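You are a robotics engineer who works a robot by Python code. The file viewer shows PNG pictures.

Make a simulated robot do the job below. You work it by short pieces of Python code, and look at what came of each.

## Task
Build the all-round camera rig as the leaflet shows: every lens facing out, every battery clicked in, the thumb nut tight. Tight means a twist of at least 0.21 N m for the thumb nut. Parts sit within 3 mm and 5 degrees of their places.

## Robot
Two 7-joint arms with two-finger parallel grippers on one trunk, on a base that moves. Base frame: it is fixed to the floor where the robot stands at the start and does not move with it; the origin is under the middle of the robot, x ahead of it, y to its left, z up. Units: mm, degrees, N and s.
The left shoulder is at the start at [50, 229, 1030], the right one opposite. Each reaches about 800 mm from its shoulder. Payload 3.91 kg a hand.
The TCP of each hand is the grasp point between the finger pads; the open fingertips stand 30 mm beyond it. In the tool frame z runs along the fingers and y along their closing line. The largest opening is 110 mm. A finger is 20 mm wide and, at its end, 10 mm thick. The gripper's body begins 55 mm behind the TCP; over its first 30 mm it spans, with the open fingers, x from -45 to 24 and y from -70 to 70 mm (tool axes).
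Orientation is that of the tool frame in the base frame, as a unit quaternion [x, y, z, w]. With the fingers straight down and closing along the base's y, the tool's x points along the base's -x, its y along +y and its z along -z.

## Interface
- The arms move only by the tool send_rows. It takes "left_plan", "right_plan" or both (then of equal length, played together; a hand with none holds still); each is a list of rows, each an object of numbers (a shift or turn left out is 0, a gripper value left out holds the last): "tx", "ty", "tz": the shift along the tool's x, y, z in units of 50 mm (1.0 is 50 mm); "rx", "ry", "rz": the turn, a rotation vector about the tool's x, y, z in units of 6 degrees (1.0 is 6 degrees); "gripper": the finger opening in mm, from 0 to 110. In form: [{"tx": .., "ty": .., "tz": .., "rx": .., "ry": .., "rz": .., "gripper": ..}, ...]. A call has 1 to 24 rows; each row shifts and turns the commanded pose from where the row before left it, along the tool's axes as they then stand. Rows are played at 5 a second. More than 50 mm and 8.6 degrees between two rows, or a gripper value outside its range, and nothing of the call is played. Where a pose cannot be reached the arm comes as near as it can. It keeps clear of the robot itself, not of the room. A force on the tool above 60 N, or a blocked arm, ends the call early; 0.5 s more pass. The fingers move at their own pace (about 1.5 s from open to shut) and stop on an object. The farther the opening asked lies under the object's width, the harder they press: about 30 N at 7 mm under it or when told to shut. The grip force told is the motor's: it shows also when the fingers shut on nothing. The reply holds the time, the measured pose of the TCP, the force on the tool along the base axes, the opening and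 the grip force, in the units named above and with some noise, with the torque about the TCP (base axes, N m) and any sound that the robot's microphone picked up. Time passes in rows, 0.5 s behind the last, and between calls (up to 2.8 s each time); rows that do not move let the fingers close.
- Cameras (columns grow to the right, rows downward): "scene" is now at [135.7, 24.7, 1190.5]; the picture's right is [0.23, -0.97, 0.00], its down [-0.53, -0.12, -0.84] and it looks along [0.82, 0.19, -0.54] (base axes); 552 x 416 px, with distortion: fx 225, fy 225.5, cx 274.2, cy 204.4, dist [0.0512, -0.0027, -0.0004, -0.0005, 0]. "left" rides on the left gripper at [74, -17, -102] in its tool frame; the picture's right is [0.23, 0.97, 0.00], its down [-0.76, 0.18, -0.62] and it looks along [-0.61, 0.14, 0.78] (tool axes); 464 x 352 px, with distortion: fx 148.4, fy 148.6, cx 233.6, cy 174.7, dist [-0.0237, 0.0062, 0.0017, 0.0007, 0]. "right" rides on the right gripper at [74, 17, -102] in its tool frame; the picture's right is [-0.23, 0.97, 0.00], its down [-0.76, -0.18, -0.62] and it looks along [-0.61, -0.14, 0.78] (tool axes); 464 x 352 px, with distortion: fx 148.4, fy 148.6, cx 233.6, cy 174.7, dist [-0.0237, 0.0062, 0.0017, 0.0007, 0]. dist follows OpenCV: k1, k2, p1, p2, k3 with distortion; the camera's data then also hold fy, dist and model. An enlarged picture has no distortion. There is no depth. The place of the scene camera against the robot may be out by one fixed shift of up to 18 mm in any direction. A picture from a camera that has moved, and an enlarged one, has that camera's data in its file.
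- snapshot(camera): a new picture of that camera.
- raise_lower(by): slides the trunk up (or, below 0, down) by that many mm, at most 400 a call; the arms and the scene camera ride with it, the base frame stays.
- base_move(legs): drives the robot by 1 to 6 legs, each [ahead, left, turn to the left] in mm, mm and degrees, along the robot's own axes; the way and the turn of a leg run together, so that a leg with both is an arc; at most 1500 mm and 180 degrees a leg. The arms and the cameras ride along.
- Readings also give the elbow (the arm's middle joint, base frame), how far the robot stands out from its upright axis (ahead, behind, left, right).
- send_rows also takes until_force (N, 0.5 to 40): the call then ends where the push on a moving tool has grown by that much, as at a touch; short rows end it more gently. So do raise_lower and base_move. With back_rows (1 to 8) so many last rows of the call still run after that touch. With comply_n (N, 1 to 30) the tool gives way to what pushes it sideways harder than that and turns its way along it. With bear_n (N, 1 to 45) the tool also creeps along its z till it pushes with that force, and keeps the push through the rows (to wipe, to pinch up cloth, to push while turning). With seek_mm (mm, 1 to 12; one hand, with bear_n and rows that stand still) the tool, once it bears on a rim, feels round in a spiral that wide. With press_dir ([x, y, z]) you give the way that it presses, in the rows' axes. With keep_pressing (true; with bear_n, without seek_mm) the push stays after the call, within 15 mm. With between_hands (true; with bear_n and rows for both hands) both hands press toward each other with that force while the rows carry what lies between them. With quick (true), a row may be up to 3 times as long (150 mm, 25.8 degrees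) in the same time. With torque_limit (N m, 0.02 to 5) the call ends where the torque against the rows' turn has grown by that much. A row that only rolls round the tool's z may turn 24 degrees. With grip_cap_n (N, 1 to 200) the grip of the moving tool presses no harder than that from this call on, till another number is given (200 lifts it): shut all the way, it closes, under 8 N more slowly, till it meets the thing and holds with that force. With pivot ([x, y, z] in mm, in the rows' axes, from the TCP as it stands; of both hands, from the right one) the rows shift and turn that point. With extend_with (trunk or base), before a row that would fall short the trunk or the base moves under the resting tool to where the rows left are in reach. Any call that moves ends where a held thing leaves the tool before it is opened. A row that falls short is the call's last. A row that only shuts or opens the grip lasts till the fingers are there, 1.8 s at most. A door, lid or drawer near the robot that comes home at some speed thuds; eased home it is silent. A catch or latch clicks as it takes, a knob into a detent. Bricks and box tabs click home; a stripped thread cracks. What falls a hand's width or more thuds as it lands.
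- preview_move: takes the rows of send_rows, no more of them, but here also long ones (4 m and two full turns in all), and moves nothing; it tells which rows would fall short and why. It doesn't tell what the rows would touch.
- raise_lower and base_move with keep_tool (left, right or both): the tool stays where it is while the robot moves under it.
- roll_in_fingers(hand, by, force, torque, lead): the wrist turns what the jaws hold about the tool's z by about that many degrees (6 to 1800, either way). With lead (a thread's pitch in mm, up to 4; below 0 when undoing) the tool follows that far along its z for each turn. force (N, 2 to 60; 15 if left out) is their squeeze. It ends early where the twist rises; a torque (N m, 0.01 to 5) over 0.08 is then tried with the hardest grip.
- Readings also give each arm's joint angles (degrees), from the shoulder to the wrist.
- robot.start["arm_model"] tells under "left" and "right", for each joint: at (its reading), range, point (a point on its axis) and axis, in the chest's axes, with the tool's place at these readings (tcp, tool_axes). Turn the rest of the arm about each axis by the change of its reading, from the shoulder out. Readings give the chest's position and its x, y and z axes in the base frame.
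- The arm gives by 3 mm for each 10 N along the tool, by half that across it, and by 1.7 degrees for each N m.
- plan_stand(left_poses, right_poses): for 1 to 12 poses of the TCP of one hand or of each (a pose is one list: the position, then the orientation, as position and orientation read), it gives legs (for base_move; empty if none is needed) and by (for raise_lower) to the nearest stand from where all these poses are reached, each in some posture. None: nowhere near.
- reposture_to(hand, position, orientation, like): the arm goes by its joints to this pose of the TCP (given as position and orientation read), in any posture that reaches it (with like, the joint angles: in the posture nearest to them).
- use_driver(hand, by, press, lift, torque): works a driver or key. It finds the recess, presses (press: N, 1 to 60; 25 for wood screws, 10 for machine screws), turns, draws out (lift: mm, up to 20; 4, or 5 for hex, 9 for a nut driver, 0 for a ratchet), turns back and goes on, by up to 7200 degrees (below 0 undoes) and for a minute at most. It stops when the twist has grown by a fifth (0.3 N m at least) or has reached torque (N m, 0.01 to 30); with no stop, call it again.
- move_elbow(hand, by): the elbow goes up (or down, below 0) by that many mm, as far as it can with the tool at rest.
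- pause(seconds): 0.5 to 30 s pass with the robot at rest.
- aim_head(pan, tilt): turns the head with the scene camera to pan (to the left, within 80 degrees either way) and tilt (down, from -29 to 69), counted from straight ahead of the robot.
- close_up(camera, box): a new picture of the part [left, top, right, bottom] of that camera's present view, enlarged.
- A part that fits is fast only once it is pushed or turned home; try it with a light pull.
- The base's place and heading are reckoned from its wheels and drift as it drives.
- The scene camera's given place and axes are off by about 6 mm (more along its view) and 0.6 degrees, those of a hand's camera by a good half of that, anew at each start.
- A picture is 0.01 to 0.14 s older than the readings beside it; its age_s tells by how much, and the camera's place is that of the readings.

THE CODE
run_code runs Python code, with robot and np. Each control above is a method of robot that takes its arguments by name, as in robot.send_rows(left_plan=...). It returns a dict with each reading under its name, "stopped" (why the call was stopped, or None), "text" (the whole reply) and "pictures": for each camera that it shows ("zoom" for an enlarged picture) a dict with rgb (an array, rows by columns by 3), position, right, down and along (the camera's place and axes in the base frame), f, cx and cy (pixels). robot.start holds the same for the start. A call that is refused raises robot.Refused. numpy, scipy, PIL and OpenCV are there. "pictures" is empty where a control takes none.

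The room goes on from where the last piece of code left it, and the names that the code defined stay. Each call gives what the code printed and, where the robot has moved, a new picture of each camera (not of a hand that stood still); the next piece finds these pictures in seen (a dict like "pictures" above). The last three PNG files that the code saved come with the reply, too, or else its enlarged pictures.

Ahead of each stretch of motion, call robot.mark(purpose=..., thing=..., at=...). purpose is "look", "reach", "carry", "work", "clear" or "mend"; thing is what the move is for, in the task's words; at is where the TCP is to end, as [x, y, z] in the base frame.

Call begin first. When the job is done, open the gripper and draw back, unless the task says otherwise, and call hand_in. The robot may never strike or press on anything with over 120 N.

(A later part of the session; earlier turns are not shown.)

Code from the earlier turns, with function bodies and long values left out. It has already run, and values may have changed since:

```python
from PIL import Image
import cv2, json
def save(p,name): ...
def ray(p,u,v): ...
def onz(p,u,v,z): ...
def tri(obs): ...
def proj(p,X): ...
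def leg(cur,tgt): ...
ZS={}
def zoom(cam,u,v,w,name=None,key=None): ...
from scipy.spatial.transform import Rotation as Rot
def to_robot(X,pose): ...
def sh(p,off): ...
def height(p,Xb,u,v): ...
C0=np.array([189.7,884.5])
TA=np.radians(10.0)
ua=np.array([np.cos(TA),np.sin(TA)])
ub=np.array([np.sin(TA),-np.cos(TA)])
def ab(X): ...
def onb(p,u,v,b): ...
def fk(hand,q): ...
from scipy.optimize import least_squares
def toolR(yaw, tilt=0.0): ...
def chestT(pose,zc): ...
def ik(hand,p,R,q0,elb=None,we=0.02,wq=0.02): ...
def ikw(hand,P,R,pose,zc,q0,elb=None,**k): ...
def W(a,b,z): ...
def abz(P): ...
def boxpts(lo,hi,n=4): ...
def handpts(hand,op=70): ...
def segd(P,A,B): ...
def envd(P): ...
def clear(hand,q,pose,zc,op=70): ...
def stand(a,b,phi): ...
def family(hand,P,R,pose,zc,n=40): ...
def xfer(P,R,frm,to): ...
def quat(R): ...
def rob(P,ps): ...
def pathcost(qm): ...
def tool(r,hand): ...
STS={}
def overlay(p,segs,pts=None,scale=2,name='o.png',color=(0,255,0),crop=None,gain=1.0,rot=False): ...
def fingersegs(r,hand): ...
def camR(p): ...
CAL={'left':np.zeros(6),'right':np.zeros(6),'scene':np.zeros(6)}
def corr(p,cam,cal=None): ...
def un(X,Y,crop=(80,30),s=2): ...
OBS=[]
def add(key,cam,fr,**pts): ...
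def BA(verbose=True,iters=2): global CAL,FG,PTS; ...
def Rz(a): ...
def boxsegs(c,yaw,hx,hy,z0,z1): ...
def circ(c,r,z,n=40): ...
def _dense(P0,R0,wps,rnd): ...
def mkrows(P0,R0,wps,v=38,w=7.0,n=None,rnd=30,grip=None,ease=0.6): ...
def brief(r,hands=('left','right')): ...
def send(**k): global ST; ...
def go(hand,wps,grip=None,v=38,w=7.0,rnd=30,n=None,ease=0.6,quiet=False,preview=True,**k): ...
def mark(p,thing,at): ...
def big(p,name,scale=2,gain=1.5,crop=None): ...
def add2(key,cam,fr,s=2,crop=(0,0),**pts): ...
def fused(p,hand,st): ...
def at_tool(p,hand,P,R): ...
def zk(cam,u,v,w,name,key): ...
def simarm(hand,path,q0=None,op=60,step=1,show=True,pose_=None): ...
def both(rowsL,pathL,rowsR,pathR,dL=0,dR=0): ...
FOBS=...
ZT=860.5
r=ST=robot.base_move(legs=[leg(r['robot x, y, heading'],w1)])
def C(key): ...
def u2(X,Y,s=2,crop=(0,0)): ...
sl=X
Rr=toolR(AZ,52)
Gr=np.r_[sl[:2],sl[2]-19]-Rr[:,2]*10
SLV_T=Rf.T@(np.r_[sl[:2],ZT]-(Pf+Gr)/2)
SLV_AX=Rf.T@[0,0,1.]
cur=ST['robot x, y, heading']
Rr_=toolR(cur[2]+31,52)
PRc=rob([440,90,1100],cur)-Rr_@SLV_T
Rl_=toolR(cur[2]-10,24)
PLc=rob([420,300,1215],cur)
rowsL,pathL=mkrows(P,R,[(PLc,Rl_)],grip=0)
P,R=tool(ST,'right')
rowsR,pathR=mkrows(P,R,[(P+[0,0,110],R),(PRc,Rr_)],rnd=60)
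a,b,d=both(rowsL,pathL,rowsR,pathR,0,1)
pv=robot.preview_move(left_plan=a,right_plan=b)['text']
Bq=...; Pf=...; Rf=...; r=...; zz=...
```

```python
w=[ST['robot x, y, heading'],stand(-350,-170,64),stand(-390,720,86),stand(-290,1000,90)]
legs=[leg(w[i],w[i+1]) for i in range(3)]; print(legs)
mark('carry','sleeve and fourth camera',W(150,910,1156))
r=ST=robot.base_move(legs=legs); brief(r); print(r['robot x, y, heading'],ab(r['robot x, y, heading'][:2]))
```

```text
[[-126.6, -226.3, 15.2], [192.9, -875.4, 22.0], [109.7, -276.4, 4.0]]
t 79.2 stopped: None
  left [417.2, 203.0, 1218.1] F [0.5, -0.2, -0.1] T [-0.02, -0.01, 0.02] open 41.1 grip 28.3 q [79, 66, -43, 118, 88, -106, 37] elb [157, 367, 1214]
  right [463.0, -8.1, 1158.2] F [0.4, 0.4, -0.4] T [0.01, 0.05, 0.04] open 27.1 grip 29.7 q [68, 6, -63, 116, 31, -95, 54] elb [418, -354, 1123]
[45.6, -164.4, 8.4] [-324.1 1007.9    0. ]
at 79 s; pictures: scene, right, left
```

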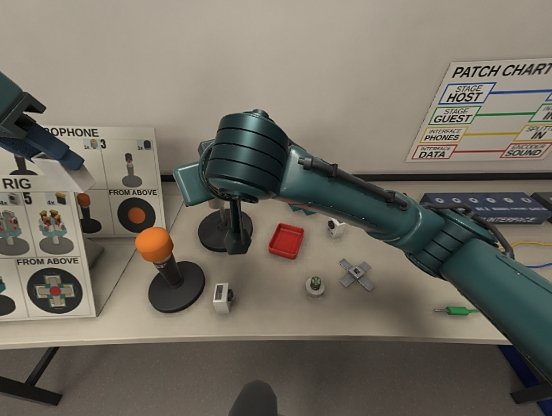

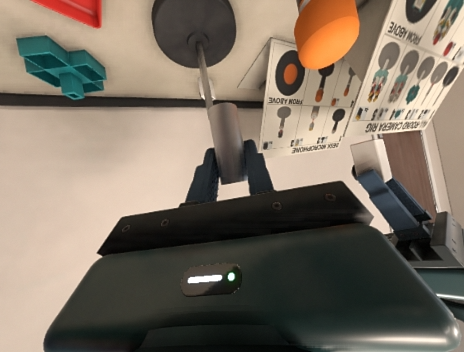

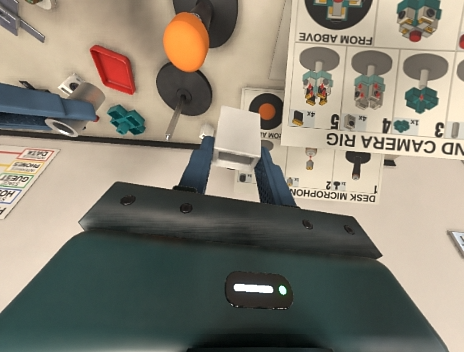

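```python
big(zk('left',178,112,78,None,'l11'),'a.png',gain=1.3)
big(zk('right',203,70,110,None,'r11'),'b.png',gain=1.5)
big(zk('right',62,68,120,None,'r11c'),'c.png',gain=1.5)
zk('left',126,120,78,None,'l11c'); zk('scene',250,265,230,None,'s11');
```

```text
at 79 s; pictures: a.png, b.png, c.png
```

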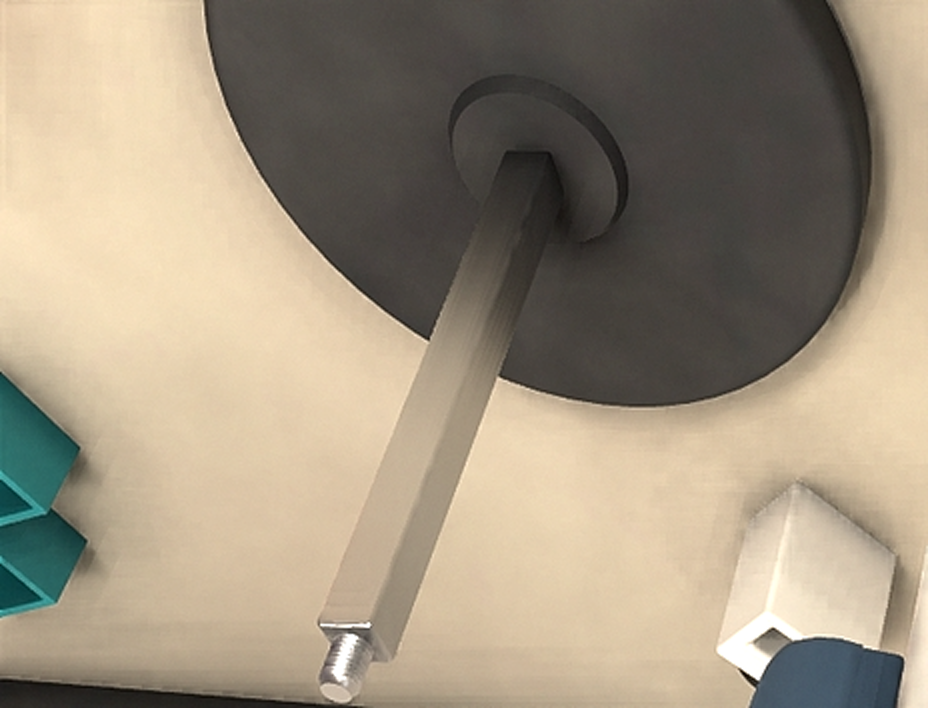

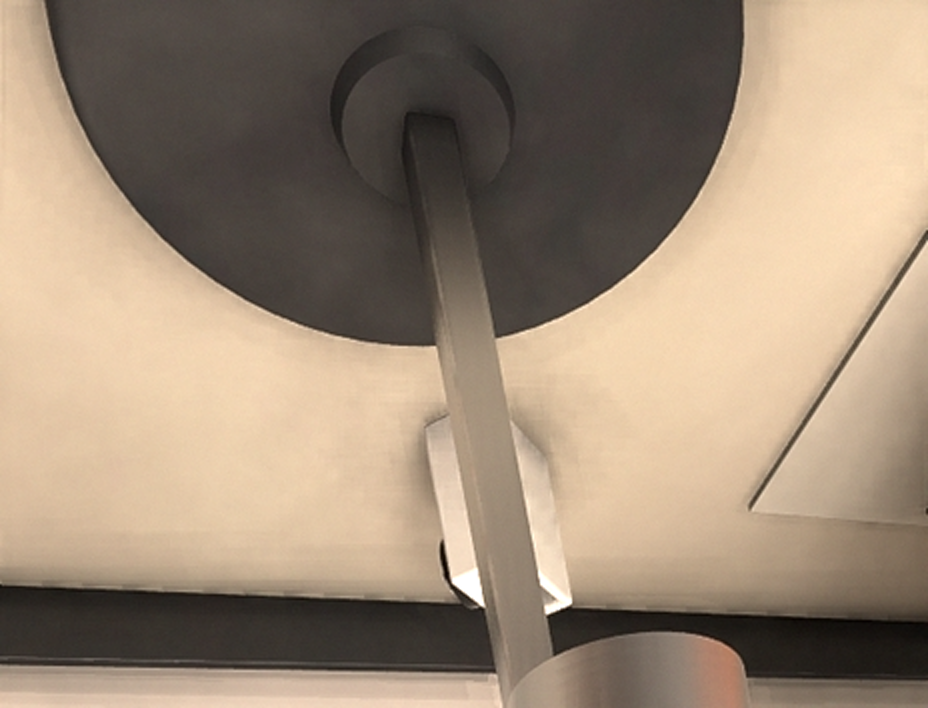

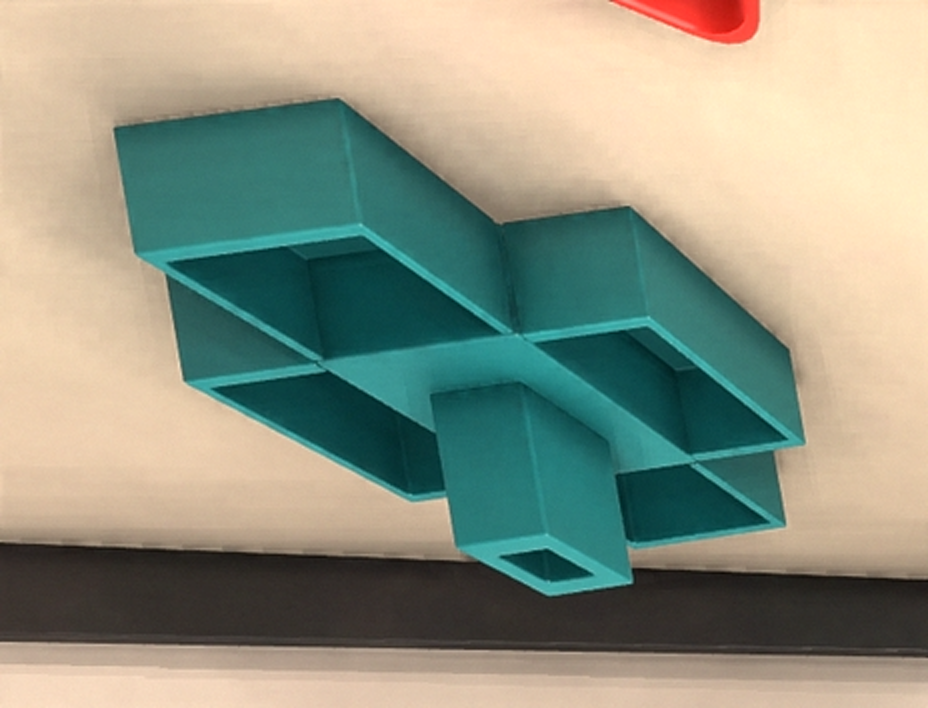

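```python
big(ZS['l11c'],'a.png',gain=1.3); big(ZS['s11'],'b.png',gain=1.3)
zz=zk('left',350,85,150,None,'l11f'); overlay(zz,[],scale=2,name='c.png',gain=1.0,rot=True);
```

```text
at 79 s; pictures: a.png, b.png, c.png
```

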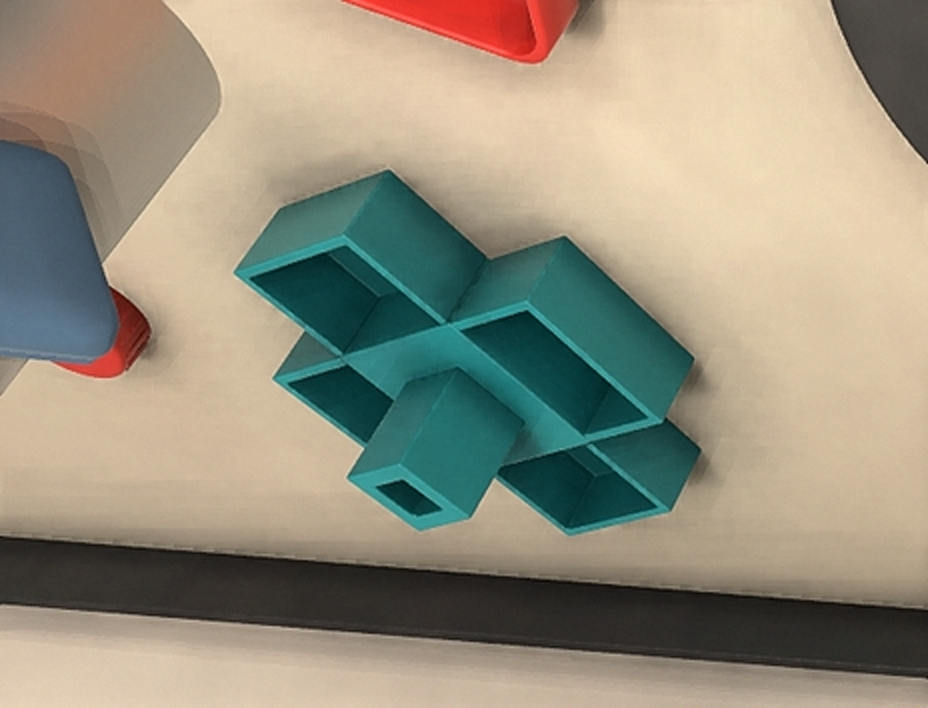

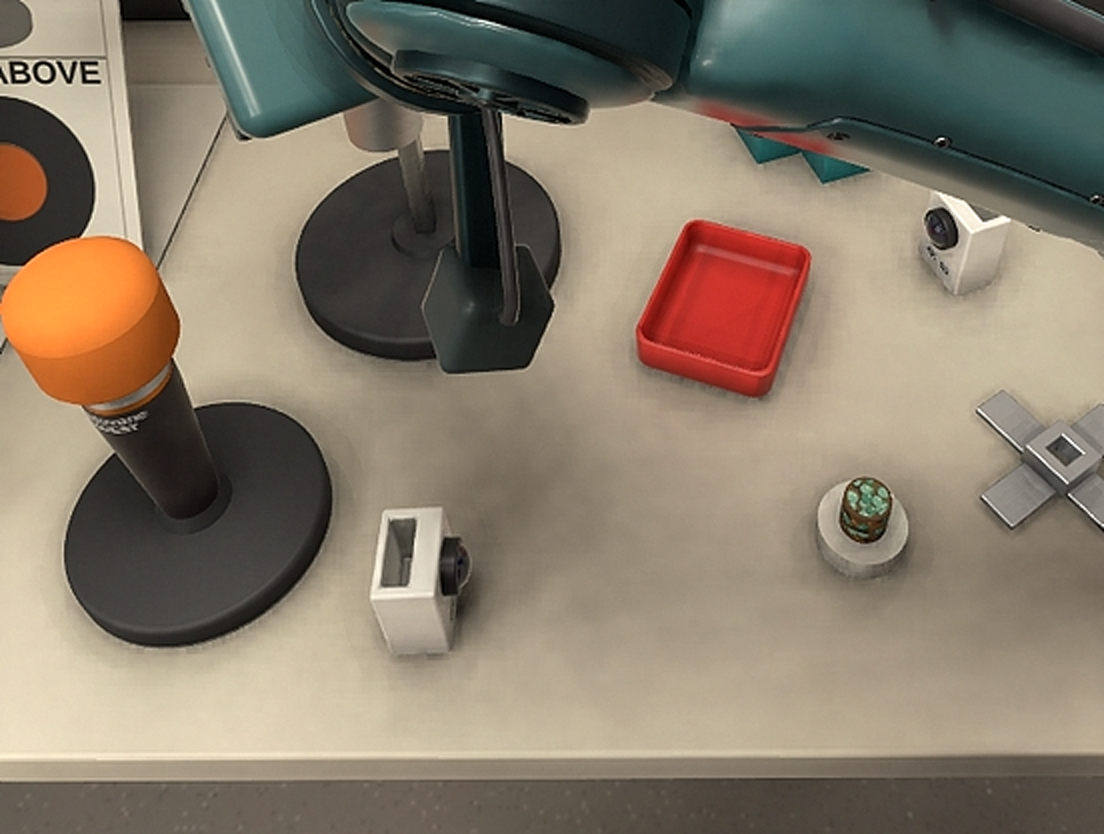

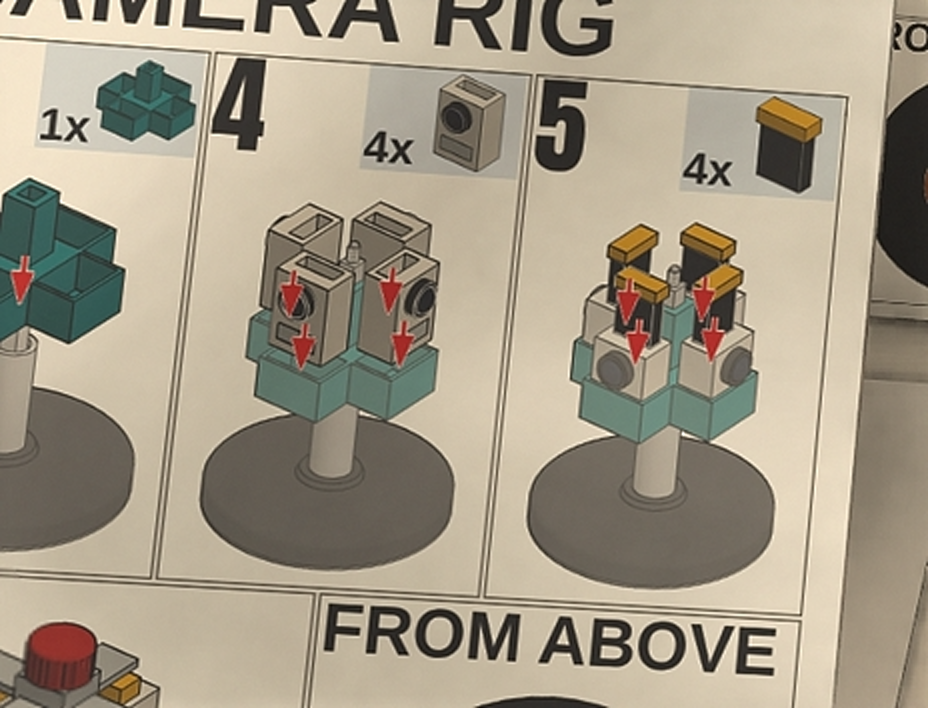

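```python
add2('r11c','right',2,A1=(134,252),A2=(360,224),A1b=(114,127),A2b=(340,98),B1=(648,317),B2=(805,443),B1b=(632,206),B2b=(790,350),C1=(785,526),C2=(632,547),D2=(184,384),K1=(457,547),K2=(546,535),K3=(634,582),K4=(549,597),K2b=(521,380),K3b=(611,439))
add2('l11c','left',2,A1=(234,272),A2=(346,235),A1b=(279,209),A2b=(388,170),B1=(528,300),B2=(660,423),B1b=(566,236),B2b=(695,359),C1=(669,512),C2=(570,535),D2=(273,379),K1=(347,478),K2=(401,463),K3=(472,516),K4=(419,531),K2b=(455,367),K3b=(523,423))
add2('s11','scene',2,A2b=(823,183),B1b=(758,164))
add2('l11','left',2,p1=(506,151),p2=(550,151),B2b=(80,448)); add2('r11','right',2,p1=(408,112),p2=(454,119))
FOBS+=[('right','r7f',-1,1,u2(360,197)),('right','r7f',1,1,u2(523,161))]
STS['r7f']=('right',{**STS['r7f'][1],'right_position':ZS['r7f']['tool'][0],'right_orientation':Rot.from_matrix(ZS['r7f']['tool'][1]).as_quat()})
BA()
for n in ['A1','A2','A1b','A2b','B1','B2','B1b','B2b','C1','C2','D2','K1','K2','K3','K4','K2b','K3b','p1','p2']: print(n,PTS[n].round(1))
def ang(a,b): d=np.array(b)-np.array(a); return round(np.degrees(np.arctan2(d[1],d[0])),2), round(np.linalg.norm(d[:2]),2)
for a,b in [('A1','A2'),('A2','C1'),('A1','C2'),('B1','B2'),('D2','B1'),('K1','K2'),('K2','K3'),('p1','p2')]: print(a,b,ang(PTS[a],PTS[b]))
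```

```text
left [-1.57  0.95  3.21 -0.12 -0.16  0.57] +- [0.39 0.64 0.71 0.14 0.12 0.09]
right [ 1.3   0.53 -1.99  0.21  0.4   0.31] +- [0.45 0.62 0.8  0.16 0.14 0.11]
scene [-2.3  -1.3   2.29  0.65  0.13 -0.22] +- [2.42 2.19 1.7  0.18 0.22 0.12]
finger [-0.17  0.87  0.01] frames [-4.7  0.5  0.   0.  -0.  -0.   0.  -0.   0. ]
rms 0.71
A1 [ 737.5 -219.7  889.2]
A2 [ 714.4 -177.6  888.9]
A1b [ 736.9 -219.2  861. ]
A2b [ 712.1 -176.5  861.6]
B1 [ 726.4 -133.   889.2]
B2 [ 767.5 -109.1  890.3]
B1b [ 724.5 -131.8  861.4]
B2b [ 767.8 -108.6  861.1]
C1 [ 811.9 -121.5  890.5]
C2 [ 836.9 -163.8  889.1]
D2 [ 781.9 -231.8  890.1]
K1 [ 770.1 -186.   932.2]
K2 [ 759.7 -166.3  931.7]
K3 [ 778.7 -154.1  932.2]
K4 [ 790.6 -174.8  932.7]
K2b [ 757.3 -165.5  891.7]
K3b [ 777.3 -153.7  891.9]
p1 [607.5  53.2 887.7]
p2 [605.2  64.  887.5]
A1 A2 (np.float64(118.79), np.float64(47.98))
A2 C1 (np.float64(29.95), np.float64(112.46))
A1 C2 (np.float64(29.36), np.float64(113.96))
B1 B2 (np.float64(30.23), np.float64(47.52))
D2 B1 (np.float64(119.33), np.float64(113.34))
K1 K2 (np.float64(117.78), np.float64(22.31))
K2 K3 (np.float64(32.63), np.float64(22.51))
p1 p2 (np.float64(101.91), np.float64(11.01))
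at 79 s; pictures: none, as the robot has not moved
```

```python
s=C('s11'); e1=onz(s,*u2(2,761),ZT); e2=onz(s,*u2(1100,755),ZT); print(e1,e2,ang(e2,e1))
l=C('l11'); rr=C('r11c')
print('rail',ang(onz(rr,*u2(2,543),ZT),onz(rr,*u2(926,577),ZT)),onz(rr,*u2(926,577),ZT))
pb=(PTS['p1']+PTS['p2'])/2+Rz(12)@[5.7,0,0]; print('post',pb, height(l,pb,*u2(338,691)))
C0_end,TA_end=C0.copy(),TA
def settable(ang_deg,Xref,aref,bref):
    global C0,TA,ua,ub
    TA=np.radians(ang_deg); ua=np.array([np.cos(TA),np.sin(TA)]); ub=np.array([np.sin(TA),-np.cos(TA)]); C0=np.array(Xref[:2])-aref*ua-bref*ub
th=ang(e2,e1)[0]-90; a_post=(pb[:2]-e1[:2])@[np.cos(np.radians(th)),np.sin(np.radians(th))]; print(th,a_post)
settable(th,pb,a_post,865)
print('robot',ab(ST['robot x, y, heading'][:2]),'cradle',ab([774.8,-170.4]),'rail',ab(onz(rr,*u2(926,577),ZT)))
print('cam2',[ab(onz(l,*u2(*q),ZT)) for q in [(749,523),(797,481),(896,554)]])
print('cam1',[ab(onz(s,*u2(*q),ZT+57.5)) for q in [(370,599),(438,597),(443,507),(383,509)]])
print('leaf1 right',ab(onz(corr(seen['scene'],'scene'),96,316,ZT)),'leaf2',ab(onz(corr(seen['scene'],'scene'),165,236,ZT)))
```

```text
[303.86832231 158.61682847 860.5       ] [ 376.6485664  -303.90193499  860.5       ] (np.float64(98.94), np.float64(468.21))
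rail (np.float64(99.48), np.float64(242.72)) [886.08704609 -88.58173203 860.5       ]
post [611.91071084  59.79744639 887.60877626] [ 611.89583319   59.76204053 1055.52018979]
8.939999999999998 288.9436321961033
robot [-305.3  998.5    0. ] cradle [ 414.1 1117.7    0. ] rail [ 536.7 1054.2  860.5]
cam2 [array([427. , 839. , 860.5]), array([407.6, 820.5, 860.5]), array([435.6, 791.4, 860.5])]
cam1 [array([ 42.2, 877.5, 918. ]), array([ 42.9, 906. , 918. ]), array([ 84.1, 902.1, 918. ]), array([ 83.2, 875.3, 918. ])]
leaf1 right [ 45.9 621.3 860.5] leaf2 [266.  684.6 860.5]
at 79 s; pictures: none, as the robot has not moved
```

```python
tg=np.r_[W(-192,985,0)[:2],9.0]
mark('carry','sleeve',W(250,895,1156))
r=ST=robot.base_move(legs=[leg(ST['robot x, y, heading'],tg)]); brief(r); print(r['robot x, y, heading'],ab(r['robot x, y, heading'][:2]))
```

```text
t 80.9 stopped: None
  left [522.7, 237.4, 1218.6] F [-0.6, 0.0, -0.4] T [0.01, 0.01, -0.02] open 41.1 grip 28.9 q [79, 66, -43, 118, 88, -106, 37] elb [259, 392, 1215]
  right [572.6, 29.3, 1156.0] F [-0.7, 1.1, -0.8] T [0.02, -0.01, 0.01] open 27.1 grip 30.3 q [68, 6, -63, 116, 31, -95, 54] elb [534, -315, 1121]
[158.5, -134.5, 9.1] [-189.2  986.5    0. ]
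at 81 s; pictures: scene, right, left
```

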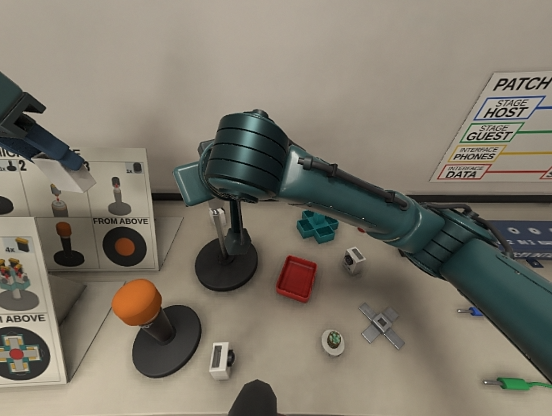

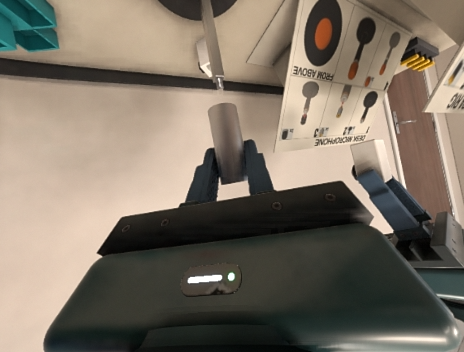

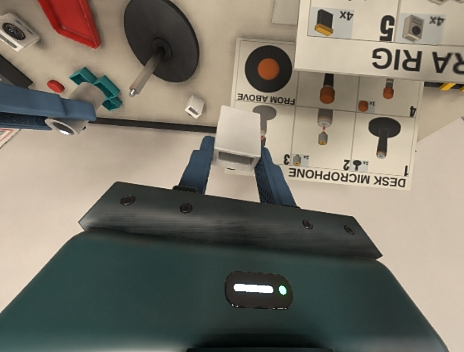

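```python
big(zk('right',218,82,78,None,'r12'),'a.png',gain=1.3)
big(zk('left',148,72,78,None,'l12'),'b.png',gain=1.3)
big(zk('scene',222,235,92,None,'s12'),'c.png',gain=1.3)
zk('left',95,90,78,None,'l12c'); zk('scene',318,228,92,None,'s12c'); zk('right',40,30,78,None,'r12c'); zk('left',163,40,130,None,'l12b');
```

```text
at 81 s; pictures: a.png, b.png, c.png
```

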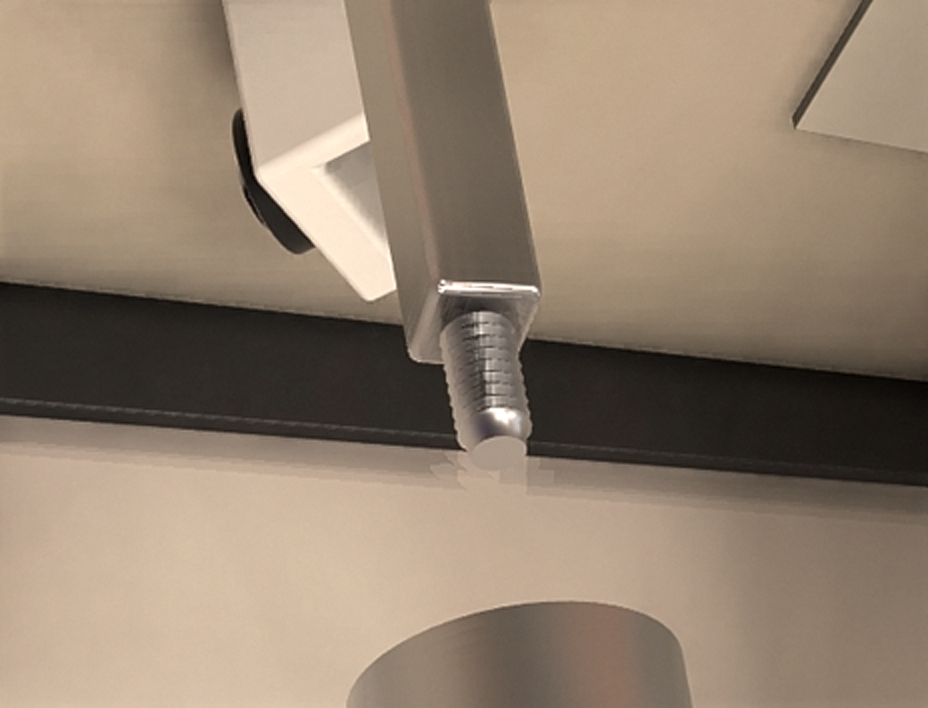

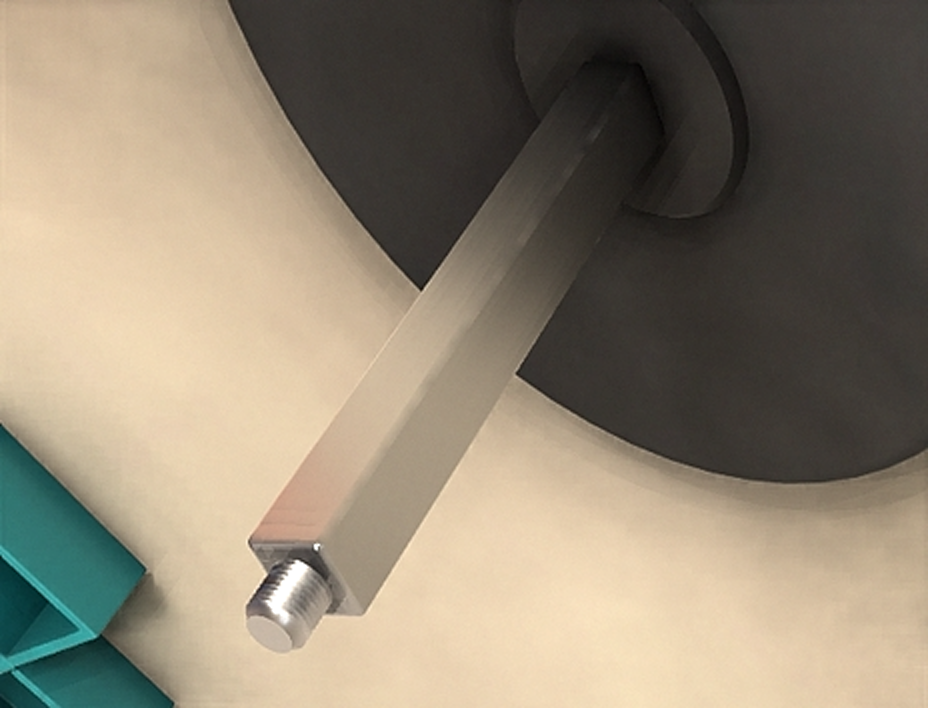

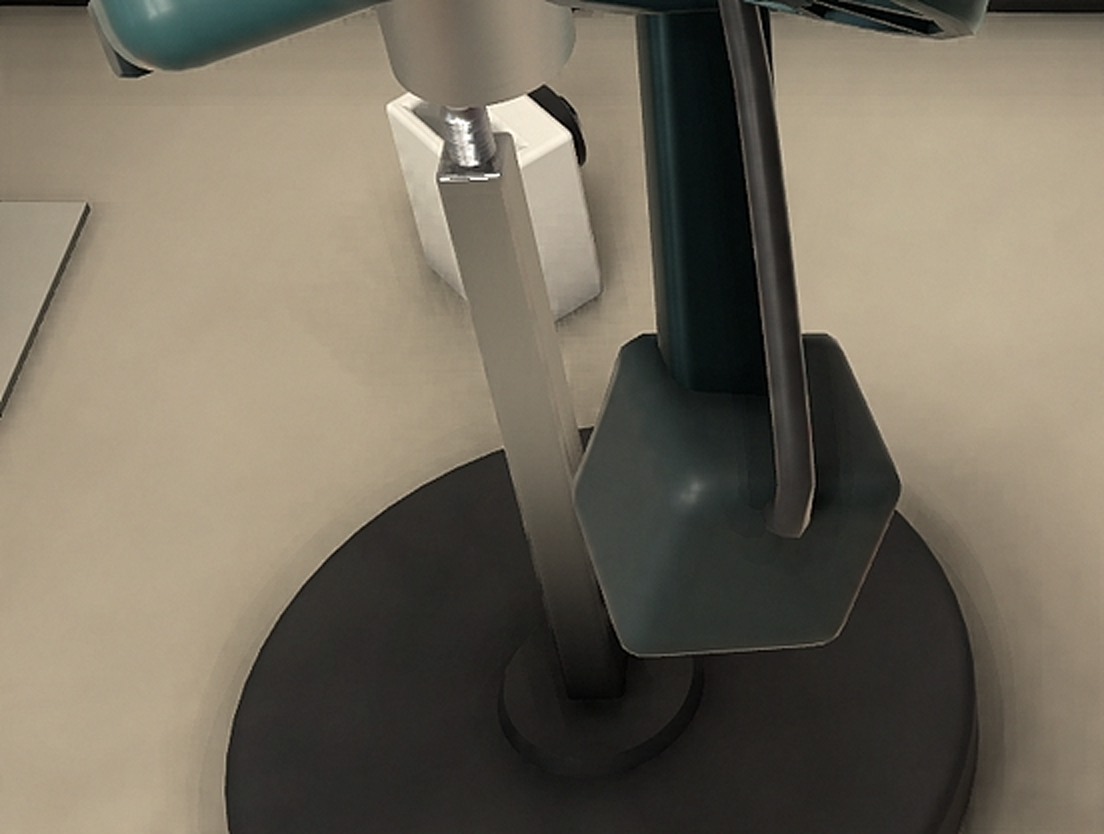

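```python
add2('r12','right',3,q1=(438,288),q2=(541,291),q4=(408,361),tip=(496,453),lf=(797,129))
add2('l12','left',3,q1=(247,542),q2=(319,543),tip=(269,634),p1=(586,61),p2=(638,63),B2b=(146,571),B2=(97,637))
add2('s12','scene',3,q1=(501,178),q2=(437,180),q4=(512,131),p1=(624,697),p2=(567,699),lf=(87,202))
add2('l11','left',2,q1=(317,624),q2=(372,623),tip=(338,691)); add2('r11','right',2,lf=(751,512))
import inspect
FRFREE={0:[6,6,.5],2:[3,3,.3]}
def BA(verbose=True,iters=2):
    global CAL,PTS,FG
    names=sorted({o[3] for o in OBS}); keys=sorted({o[0] for o in OBS}); frs=sorted({o[2] for o in OBS})
    X0=[tri([(corr(ZS[k],cm),*uv) for k,cm,fr,nn,uv in OBS if nn==n])[0] for n in names]
    grp=[]
    for k in keys:
        g=tuple(np.round(ZS[k]['position'],2))
        if g not in grp: grp.append(g)
    gi={k:grp.index(tuple(np.round(ZS[k]['position'],2))) for k in keys}
    x0=np.r_[CAL['left'],CAL['right'],CAL['scene'],np.zeros(3),np.zeros(3*len(frs)),np.zeros(6*len(grp)),np.ravel(X0)]
    nf=21; nk=nf+3*len(frs); npt=nk+6*len(grp); N=len(OBS)+len(FOBS); w=np.ones(N)
    byk={k:[i for i,o in enumerate(OBS) if o[0]==k] for k in keys}
    ji=np.array([names.index(o[3]) for o in OBS]); UV=np.array([o[4] for o in OBS],float)
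    def res(x):
        cal={'left':x[:6],'right':x[6:12],'scene':x[12:18]}; fg=x[18:21]; r=np.zeros((N,2)); XX=x[npt:].reshape(-1,3)
        for k,idx in byk.items():
            cm,fr=OBS[idx[0]][1:3]; i=gi[k]; p=corr(ZS[k],cm,{cm:cal[cm]+x[nk+6*i:nk+6*i+6]})
            X=XX[ji[idx]].copy(); f=x[nf+3*frs.index(fr):][:3]; t=np.radians(f[2]); c0=np.array([500,800.]) if fr<2 else np.array([650,0.])
            X[:,:2]=(X[:,:2]-c0)@np.array([[np.cos(t),np.sin(t)],[-np.sin(t),np.cos(t)]])+c0+f[:2]
            r[idx]=(proj(p,X)-UV[idx])/1.0
        for n_,(hand,k,sy,sx,uv) in enumerate(FOBS):
            st=STS[k][1]; P,R=ZS[k]['tool']
            X=P+R@np.array([sx*(10+fg[0]),sy*(st[hand+'_opening']/2+fg[1]),30+fg[2]])
            r[len(OBS)+n_]=(proj(corr(ZS[k],hand,cal),X)[0]-uv)/1.5
        r=[(r*w[:,None]).ravel()]
        r+= [x[:3]/[2.5,2.5,4],x[3:6]/.35,x[6:9]/[2.5,2.5,4],x[9:12]/.35,x[12:15]/10,x[15:18]/.6,fg/np.array([.7,.7,1.0])]
        for i,fr in enumerate(frs): r.append(x[nf+3*i:nf+3*i+3]/np.array(FRFREE.get(fr,0.01)))
        r.append((x[nk:npt].reshape(-1,6)/np.array([.9,.9,.9,.12,.12,.12])).ravel())
        return np.concatenate(r)
    for it in range(iters):
        s=least_squares(res,x0,max_nfev=6); x0=x=s.x
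        e=s.fun[:2*N].reshape(-1,2)/w[:,None]; w=1/np.sqrt(np.maximum(1,np.linalg.norm(e,axis=1)/1.5))
    CAL={'left':x[:6],'right':x[6:12],'scene':x[12:18]}; FG=x[18:21]; PTS={n:x[npt+3*j:npt+3*j+3] for j,n in enumerate(names)}
    for k in keys: ZS[k]['adj']=x[nk+6*gi[k]:nk+6*gi[k]+6]
    cov=np.sqrt(np.diag(np.linalg.inv(s.jac.T@s.jac)))
    if verbose:
        for i,k in enumerate(CAL): print(k,CAL[k].round(2),'+-',cov[6*i:6*i+6].round(2))
        print('finger',FG.round(2),'frames',x[nf:nk].round(1))
        print('rms',np.sqrt((e**2).mean()).round(2),'pose adj rms',np.sqrt((x[nk:npt].reshape(-1,6)**2).mean(0)).round(2))
        for o,ee in zip(OBS+FOBS,e):
            if np.linalg.norm(ee)>3: print('  out',o[:4],ee.round(1))
BA()
for n in ['q1','q2','q4','tip','p1','p2','A1','A1b','K1']: print(n,PTS[n].round(2))
print(ang(PTS['q1'],PTS['q2']),ang(PTS['q1'],PTS['q4']),ang(PTS['p1'],PTS['p2']))
print({k:ZS[k]['adj'].round(2) for k in('r12','l12','s12')})
```

```text
left [-1.08  0.25  4.09 -0.23 -0.33  0.56] +- [0.4  0.63 0.72 0.16 0.13 0.09]
right [ 2.22 -0.3  -1.26  0.01  0.09  0.21] +- [0.47 0.61 0.76 0.15 0.15 0.1 ]
scene [ 2.7  -3.24  3.49  0.58 -0.1  -0.11] +- [1.57 1.48 1.65 0.14 0.16 0.14]
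finger [-0.22  0.73  0.47] frames [-4.3 -0.4  0.   0.   0.  -0.  -0.4  0.3  0.   0.  -0.  -0. ]
rms 0.59 pose adj rms [0.63 0.45 0.31 0.05 0.08 0.05]
  out ('r1c', 'right', 0, 'tna') [ 2.7 -2.2]
q1 [ 605.32   53.04 1044.72]
q2 [ 603.19   63.81 1044.15]
q4 [ 617.59   55.57 1043.65]
tip [ 609.92   59.35 1057.53]
p1 [606.37  52.96 890.58]
p2 [603.66  63.72 891.27]
A1 [ 735.62 -219.14  891.26]
A1b [ 735.04 -218.69  863.29]
K1 [ 768.21 -185.88  934.07]
(np.float64(101.2), np.float64(10.98)) (np.float64(11.66), np.float64(12.53)) (np.float64(104.11), np.float64(11.1))
{'r12': array([ 1.23, -0.05,  0.13, -0.01,  0.06,  0.04]), 'l12': array([ 0.2 , -0.53,  0.19,  0.  , -0.02,  0.01]), 's12': array([ 1.29, -0.68, -0.05,  0.  ,  0.16, -0.  ])}
at 81 s; pictures: none, as the robot has not moved
```

```python
POST=np.array([610.3,59.6]); PYAW=11.7; ZSQ=1044.2; ZTIP=1057.5; ZBASE=890.8
Rs=toolR(40,52)
def align(R,ax,tgt=(0,0,1.)):
    a=R@ax; a/=np.linalg.norm(a); v=np.cross(a,tgt); s=np.linalg.norm(v)
    return Rot.from_rotvec(v/(s+1e-12)*np.arcsin(min(s,1))).as_matrix()@R
Rs=align(Rs,SLV_AX)
Ph=np.r_[POST,ZTIP+5]-Rs@SLV_T
mark('carry','sleeve',np.r_[POST,ZBASE]-Rs@SLV_T)
P,R=tool(ST,'right')
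r=go('right',[(Ph+[0,0,22],Rs),(Ph,Rs)],v=20,ease=1,rnd=20)
def postsegs(c=None,yaw=None,h=6.0):
    c=POST if c is None else c; yaw=PYAW if yaw is None else yaw
    return boxsegs(c,yaw,h,h,ZBASE,ZSQ)+[circ(c,2.8,ZTIP)]
def look_at(cam,X,w,key):
    p=robot.snapshot(camera=cam)['pictures'][cam]; u,v=proj(p,X)[0]; return zk(cam,u,v,w,None,key)
ims=[]
for cam,w_ in(('right',78),('left',78),('scene',92)):
    look_at(cam,np.r_[POST,ZTIP+3],w_,cam[0]+'13')
Pf,Rf=ZS['r13']['tool']; B=Pf+Rf@SLV_T; print(B)
for k,n in(('r13','a.png'),('l13','b.png'),('s13','c.png')):
    overlay(C(k),postsegs()+[circ(B,13.8,B[2]),circ(B,13.8,B[2]+69.5)],scale=2,gain=1.3,name=n)
```

```text
t 82.4 stopped: None
  right [603.7, 54.3, 1120.3] F [1.2, 0.0, -0.5] T [-0.01, 0.0, -0.01] open 27.1 grip 30.5 q [65, 5, -66, 107, 27, -87, 52] elb [524, -313, 1106]
  | right joints allow a turn about the tool's z of: [130.0, -320.0]
  err [0.4 0.7 0.8] [0.09 0.05 0.08]
[ 610.97229346   60.42563893 1063.03562334]
at 82 s; pictures: scene, right, a.png, b.png, c.png
```

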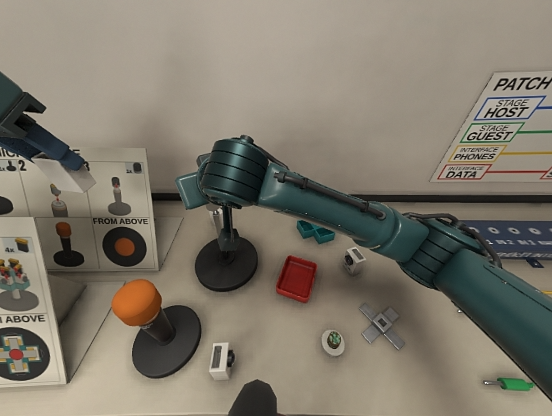

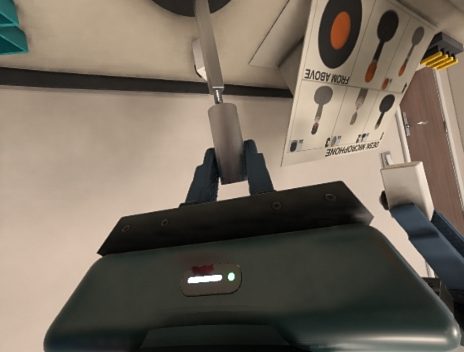

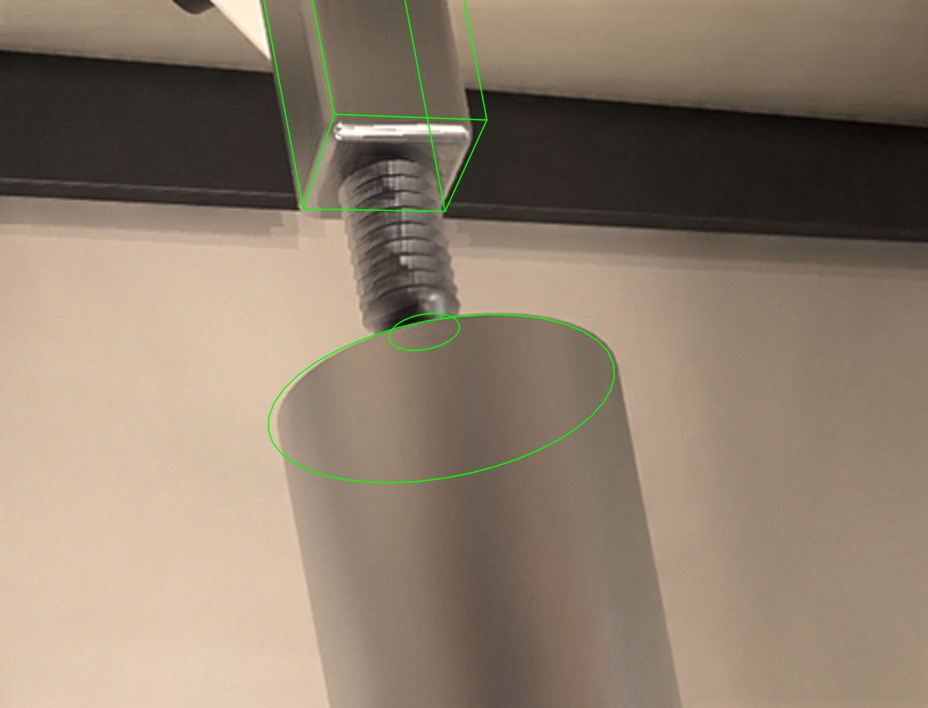

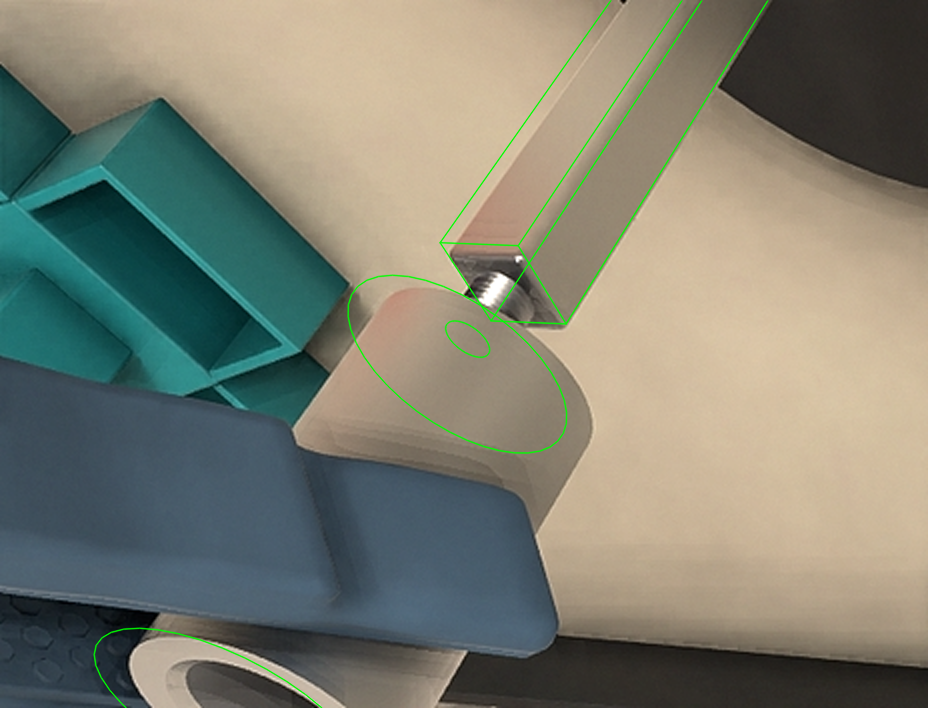

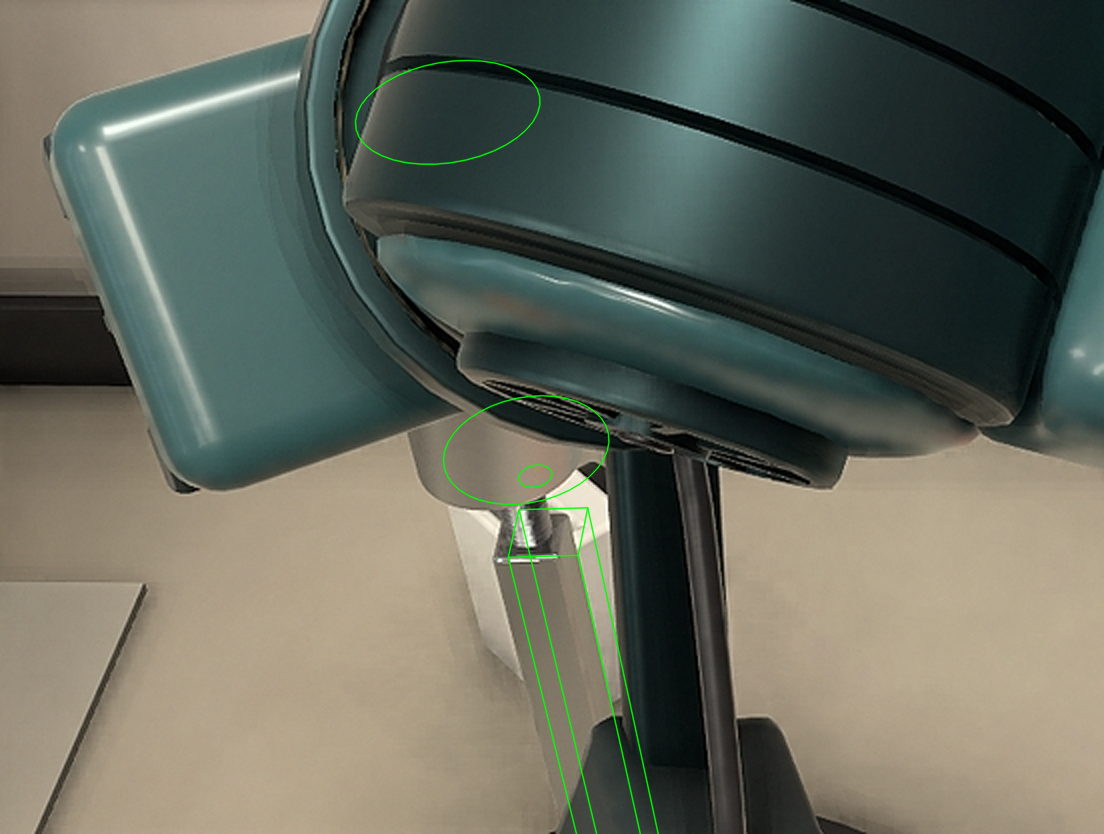

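```python
def warp(p,O,ex,ey,xr,yr,res=10):
    xs=np.arange(xr[0],xr[1],1/res); ys=np.arange(yr[1],yr[0],-1/res)
    G=np.array(O)+xs[None,:,None]*np.array(ex)+ys[:,None,None]*np.array(ey)
    uv=proj(p,G.reshape(-1,3)).reshape(len(ys),len(xs),2).astype(np.float32)
    return cv2.remap(np.asarray(p['rgb']).astype(np.uint8),uv[...,0],uv[...,1],cv2.INTER_CUBIC),xs,ys
def gridded(im,xs,ys,step=5,gain=1.3,lab=10):
    im=np.clip(im.astype(float)*gain,0,255).astype(np.uint8).copy(); res=1/abs(xs[1]-xs[0])
    for x in np.arange(np.ceil(xs[0]/step)*step,xs[-1],step):
        i=int(round((x-xs[0])*res)); cv2.line(im,(i,0),(i,6),(0,255,0),1)
        if x%lab==0: cv2.putText(im,'%d'%x,(i-8,18),0,.35,(0,255,0),1)
        for y in np.arange(np.ceil(ys[-1]/step)*step,ys[0],step): cv2.circle(im,(i,int(round((ys[0]-y)*res))),1,(0,255,0) if x else (255,0,0),-1)
    for y in np.arange(np.ceil(ys[-1]/lab)*lab,ys[0],lab): cv2.putText(im,'%d'%y,(0,int(round((ys[0]-y)*res))+4),0,.35,(0,255,0),1)
    return im
def vrect(key,c,xr,zr,res=10):
    p=C(key); d=np.r_[np.array(c[:2])-p['position'][:2],0]; d/=np.linalg.norm(d); ex=np.array([d[1],-d[0],0])
    im,xs,ys=warp(p,[c[0],c[1],0],ex,[0,0,1],xr,zr,res); return im,xs,ys,ex
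def edge_x(im,xs,ys,z0,z1,x0,x1):
    b=im[(ys>=z0)&(ys<=z1)].astype(float); g=np.linalg.norm(np.gradient(b,axis=1),axis=2).mean(0)
    m=np.where((xs>=x0)&(xs<=x1))[0]; i=m[np.argmax(g[m])]; j=np.arange(max(i-3,0),min(i+4,len(xs))); w_=np.maximum(g[j]-0.5*g[i],0)
    return round(float((xs[j]*w_).sum()/w_.sum()),2)
ims=[]
for k in('r13','l13','s13'):
    im,xs,ys,ex=vrect(k,POST,(-20,20),(1010,1085)); ims.append(gridded(im,xs,ys))
    pl,pr=edge_x(im,xs,ys,1020,1035,-12,-6),edge_x(im,xs,ys,1020,1035,5,12); a_,b_=edge_x(im,xs,ys,1064,1070,-20,-9),edge_x(im,xs,ys,1064,1070,9,20)
    print(k,ex.round(2),'post',pl,pr,'sleeve',a_,b_,'rel',(a_+b_-pl-pr)/2)
Image.fromarray(np.hstack(ims)).save('a.png')
```

```text
r13 [ 0.53 -0.85  0.  ] post -6.58 7.83 sleeve -14.4 12.71 rel -1.4699999999999998
l13 [-0.65 -0.76  0.  ] post -8.71 6.89 sleeve -18.14 9.71 rel -3.3049999999999993
s13 [ 0.48 -0.88  0.  ] post -10.16 8.8 sleeve -18.53 9.85 rel -3.660000000000001
at 82 s; pictures: a.png
```

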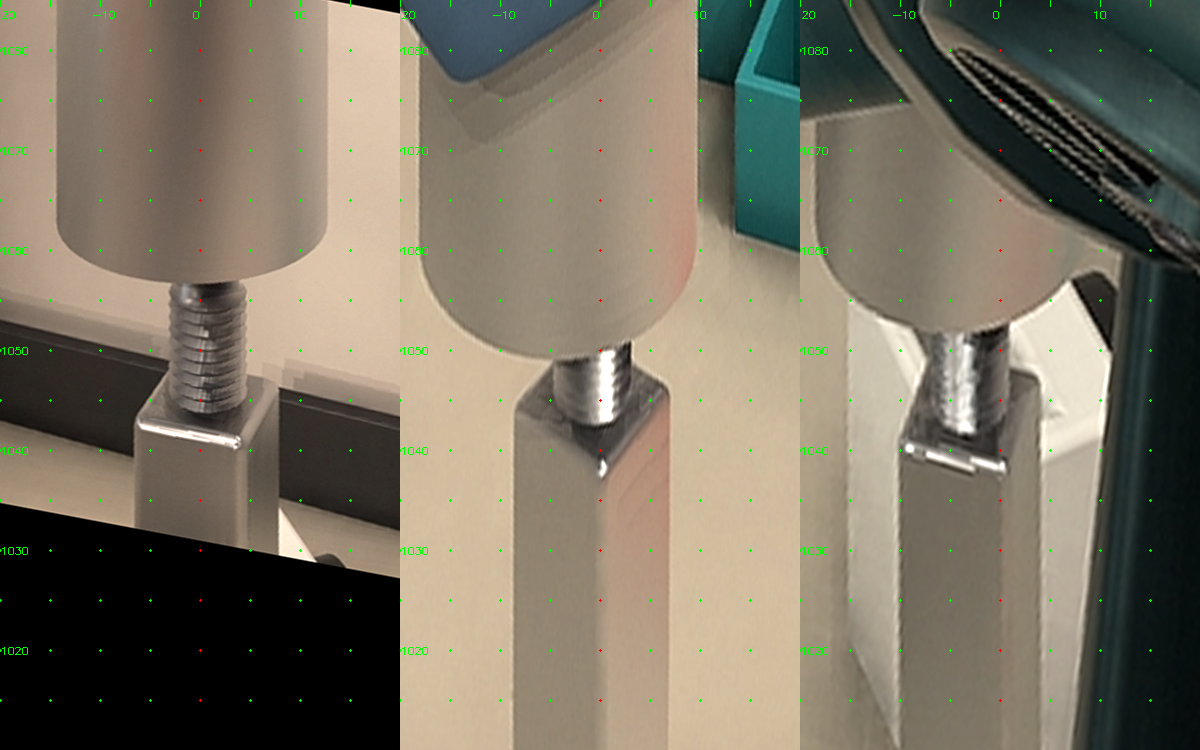

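```python
def rel(hand,dw,n=1,rot=None,grip=None,quiet=False,R=None,**k):
    # relative move in base axes, split in n rows
    R=tool(ST,hand)[1] if R is None else R
    rows,_=mkrows(np.zeros(3),R,[(np.array(dw,float),R if rot is None else Rot.from_rotvec(np.radians(rot)).as_matrix()@R)],n=n,grip=grip,ease=0 if n<4 else 0.6)
    r=send(**{hand+'_plan':rows},**k)
    if not quiet: brief(r,(hand,))
    return r
mark('carry','sleeve',np.r_[POST,ZBASE]-Rs@SLV_T)
Rn=tool(ST,'right')[1]
rows,_=mkrows(np.zeros(3),Rn,[(np.array([-1.7,-2.85,-4.]),Rn),(np.array([-1.7,-2.85,-13.]),Rn)],n=3,ease=0,rnd=1)
r=send(right_plan=rows); brief(r,('right',))
ims=[]
for cam,w_ in(('right',78),('left',78)):
    k=cam[0]+'14'; look_at(cam,np.r_[POST,ZSQ],w_,k)
    im,xs,ys,ex=vrect(k,POST,(-20,20),(1000,1075)); ims.append(gridded(im,xs,ys))
    pl,pr=edge_x(im,xs,ys,1015,1030,-12,-4),edge_x(im,xs,ys,1015,1030,4,12); a_,b_=edge_x(im,xs,ys,1051,1060,-19,-9),edge_x(im,xs,ys,1051,1060,9,19)
    print(k,ex.round(2),'post',pl,pr,'sleeve',a_,b_,'rel',(a_+b_-pl-pr)/2)
Image.fromarray(np.hstack(ims)).save('a.png')
```

```text
t 83.3 stopped: None
  right [603.4, 51.4, 1108.4] F [0.0, -0.4, -1.2] T [-0.02, -0.01, 0.04] open 27.1 grip 29.8 q [64, 5, -67, 108, 25, -86, 52] elb [524, -314, 1099]
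  | right joints allow a turn about the tool's z of: [130.0, -320.0]
r14 [ 0.54 -0.84  0.  ] post -6.14 8.39 sleeve -13.35 14.12 rel -0.7400000000000007
l14 [-0.65 -0.76  0.  ] post -8.75 6.84 sleeve -16.81 10.94 rel -1.9799999999999995
at 83 s; pictures: scene, right, a.png
```

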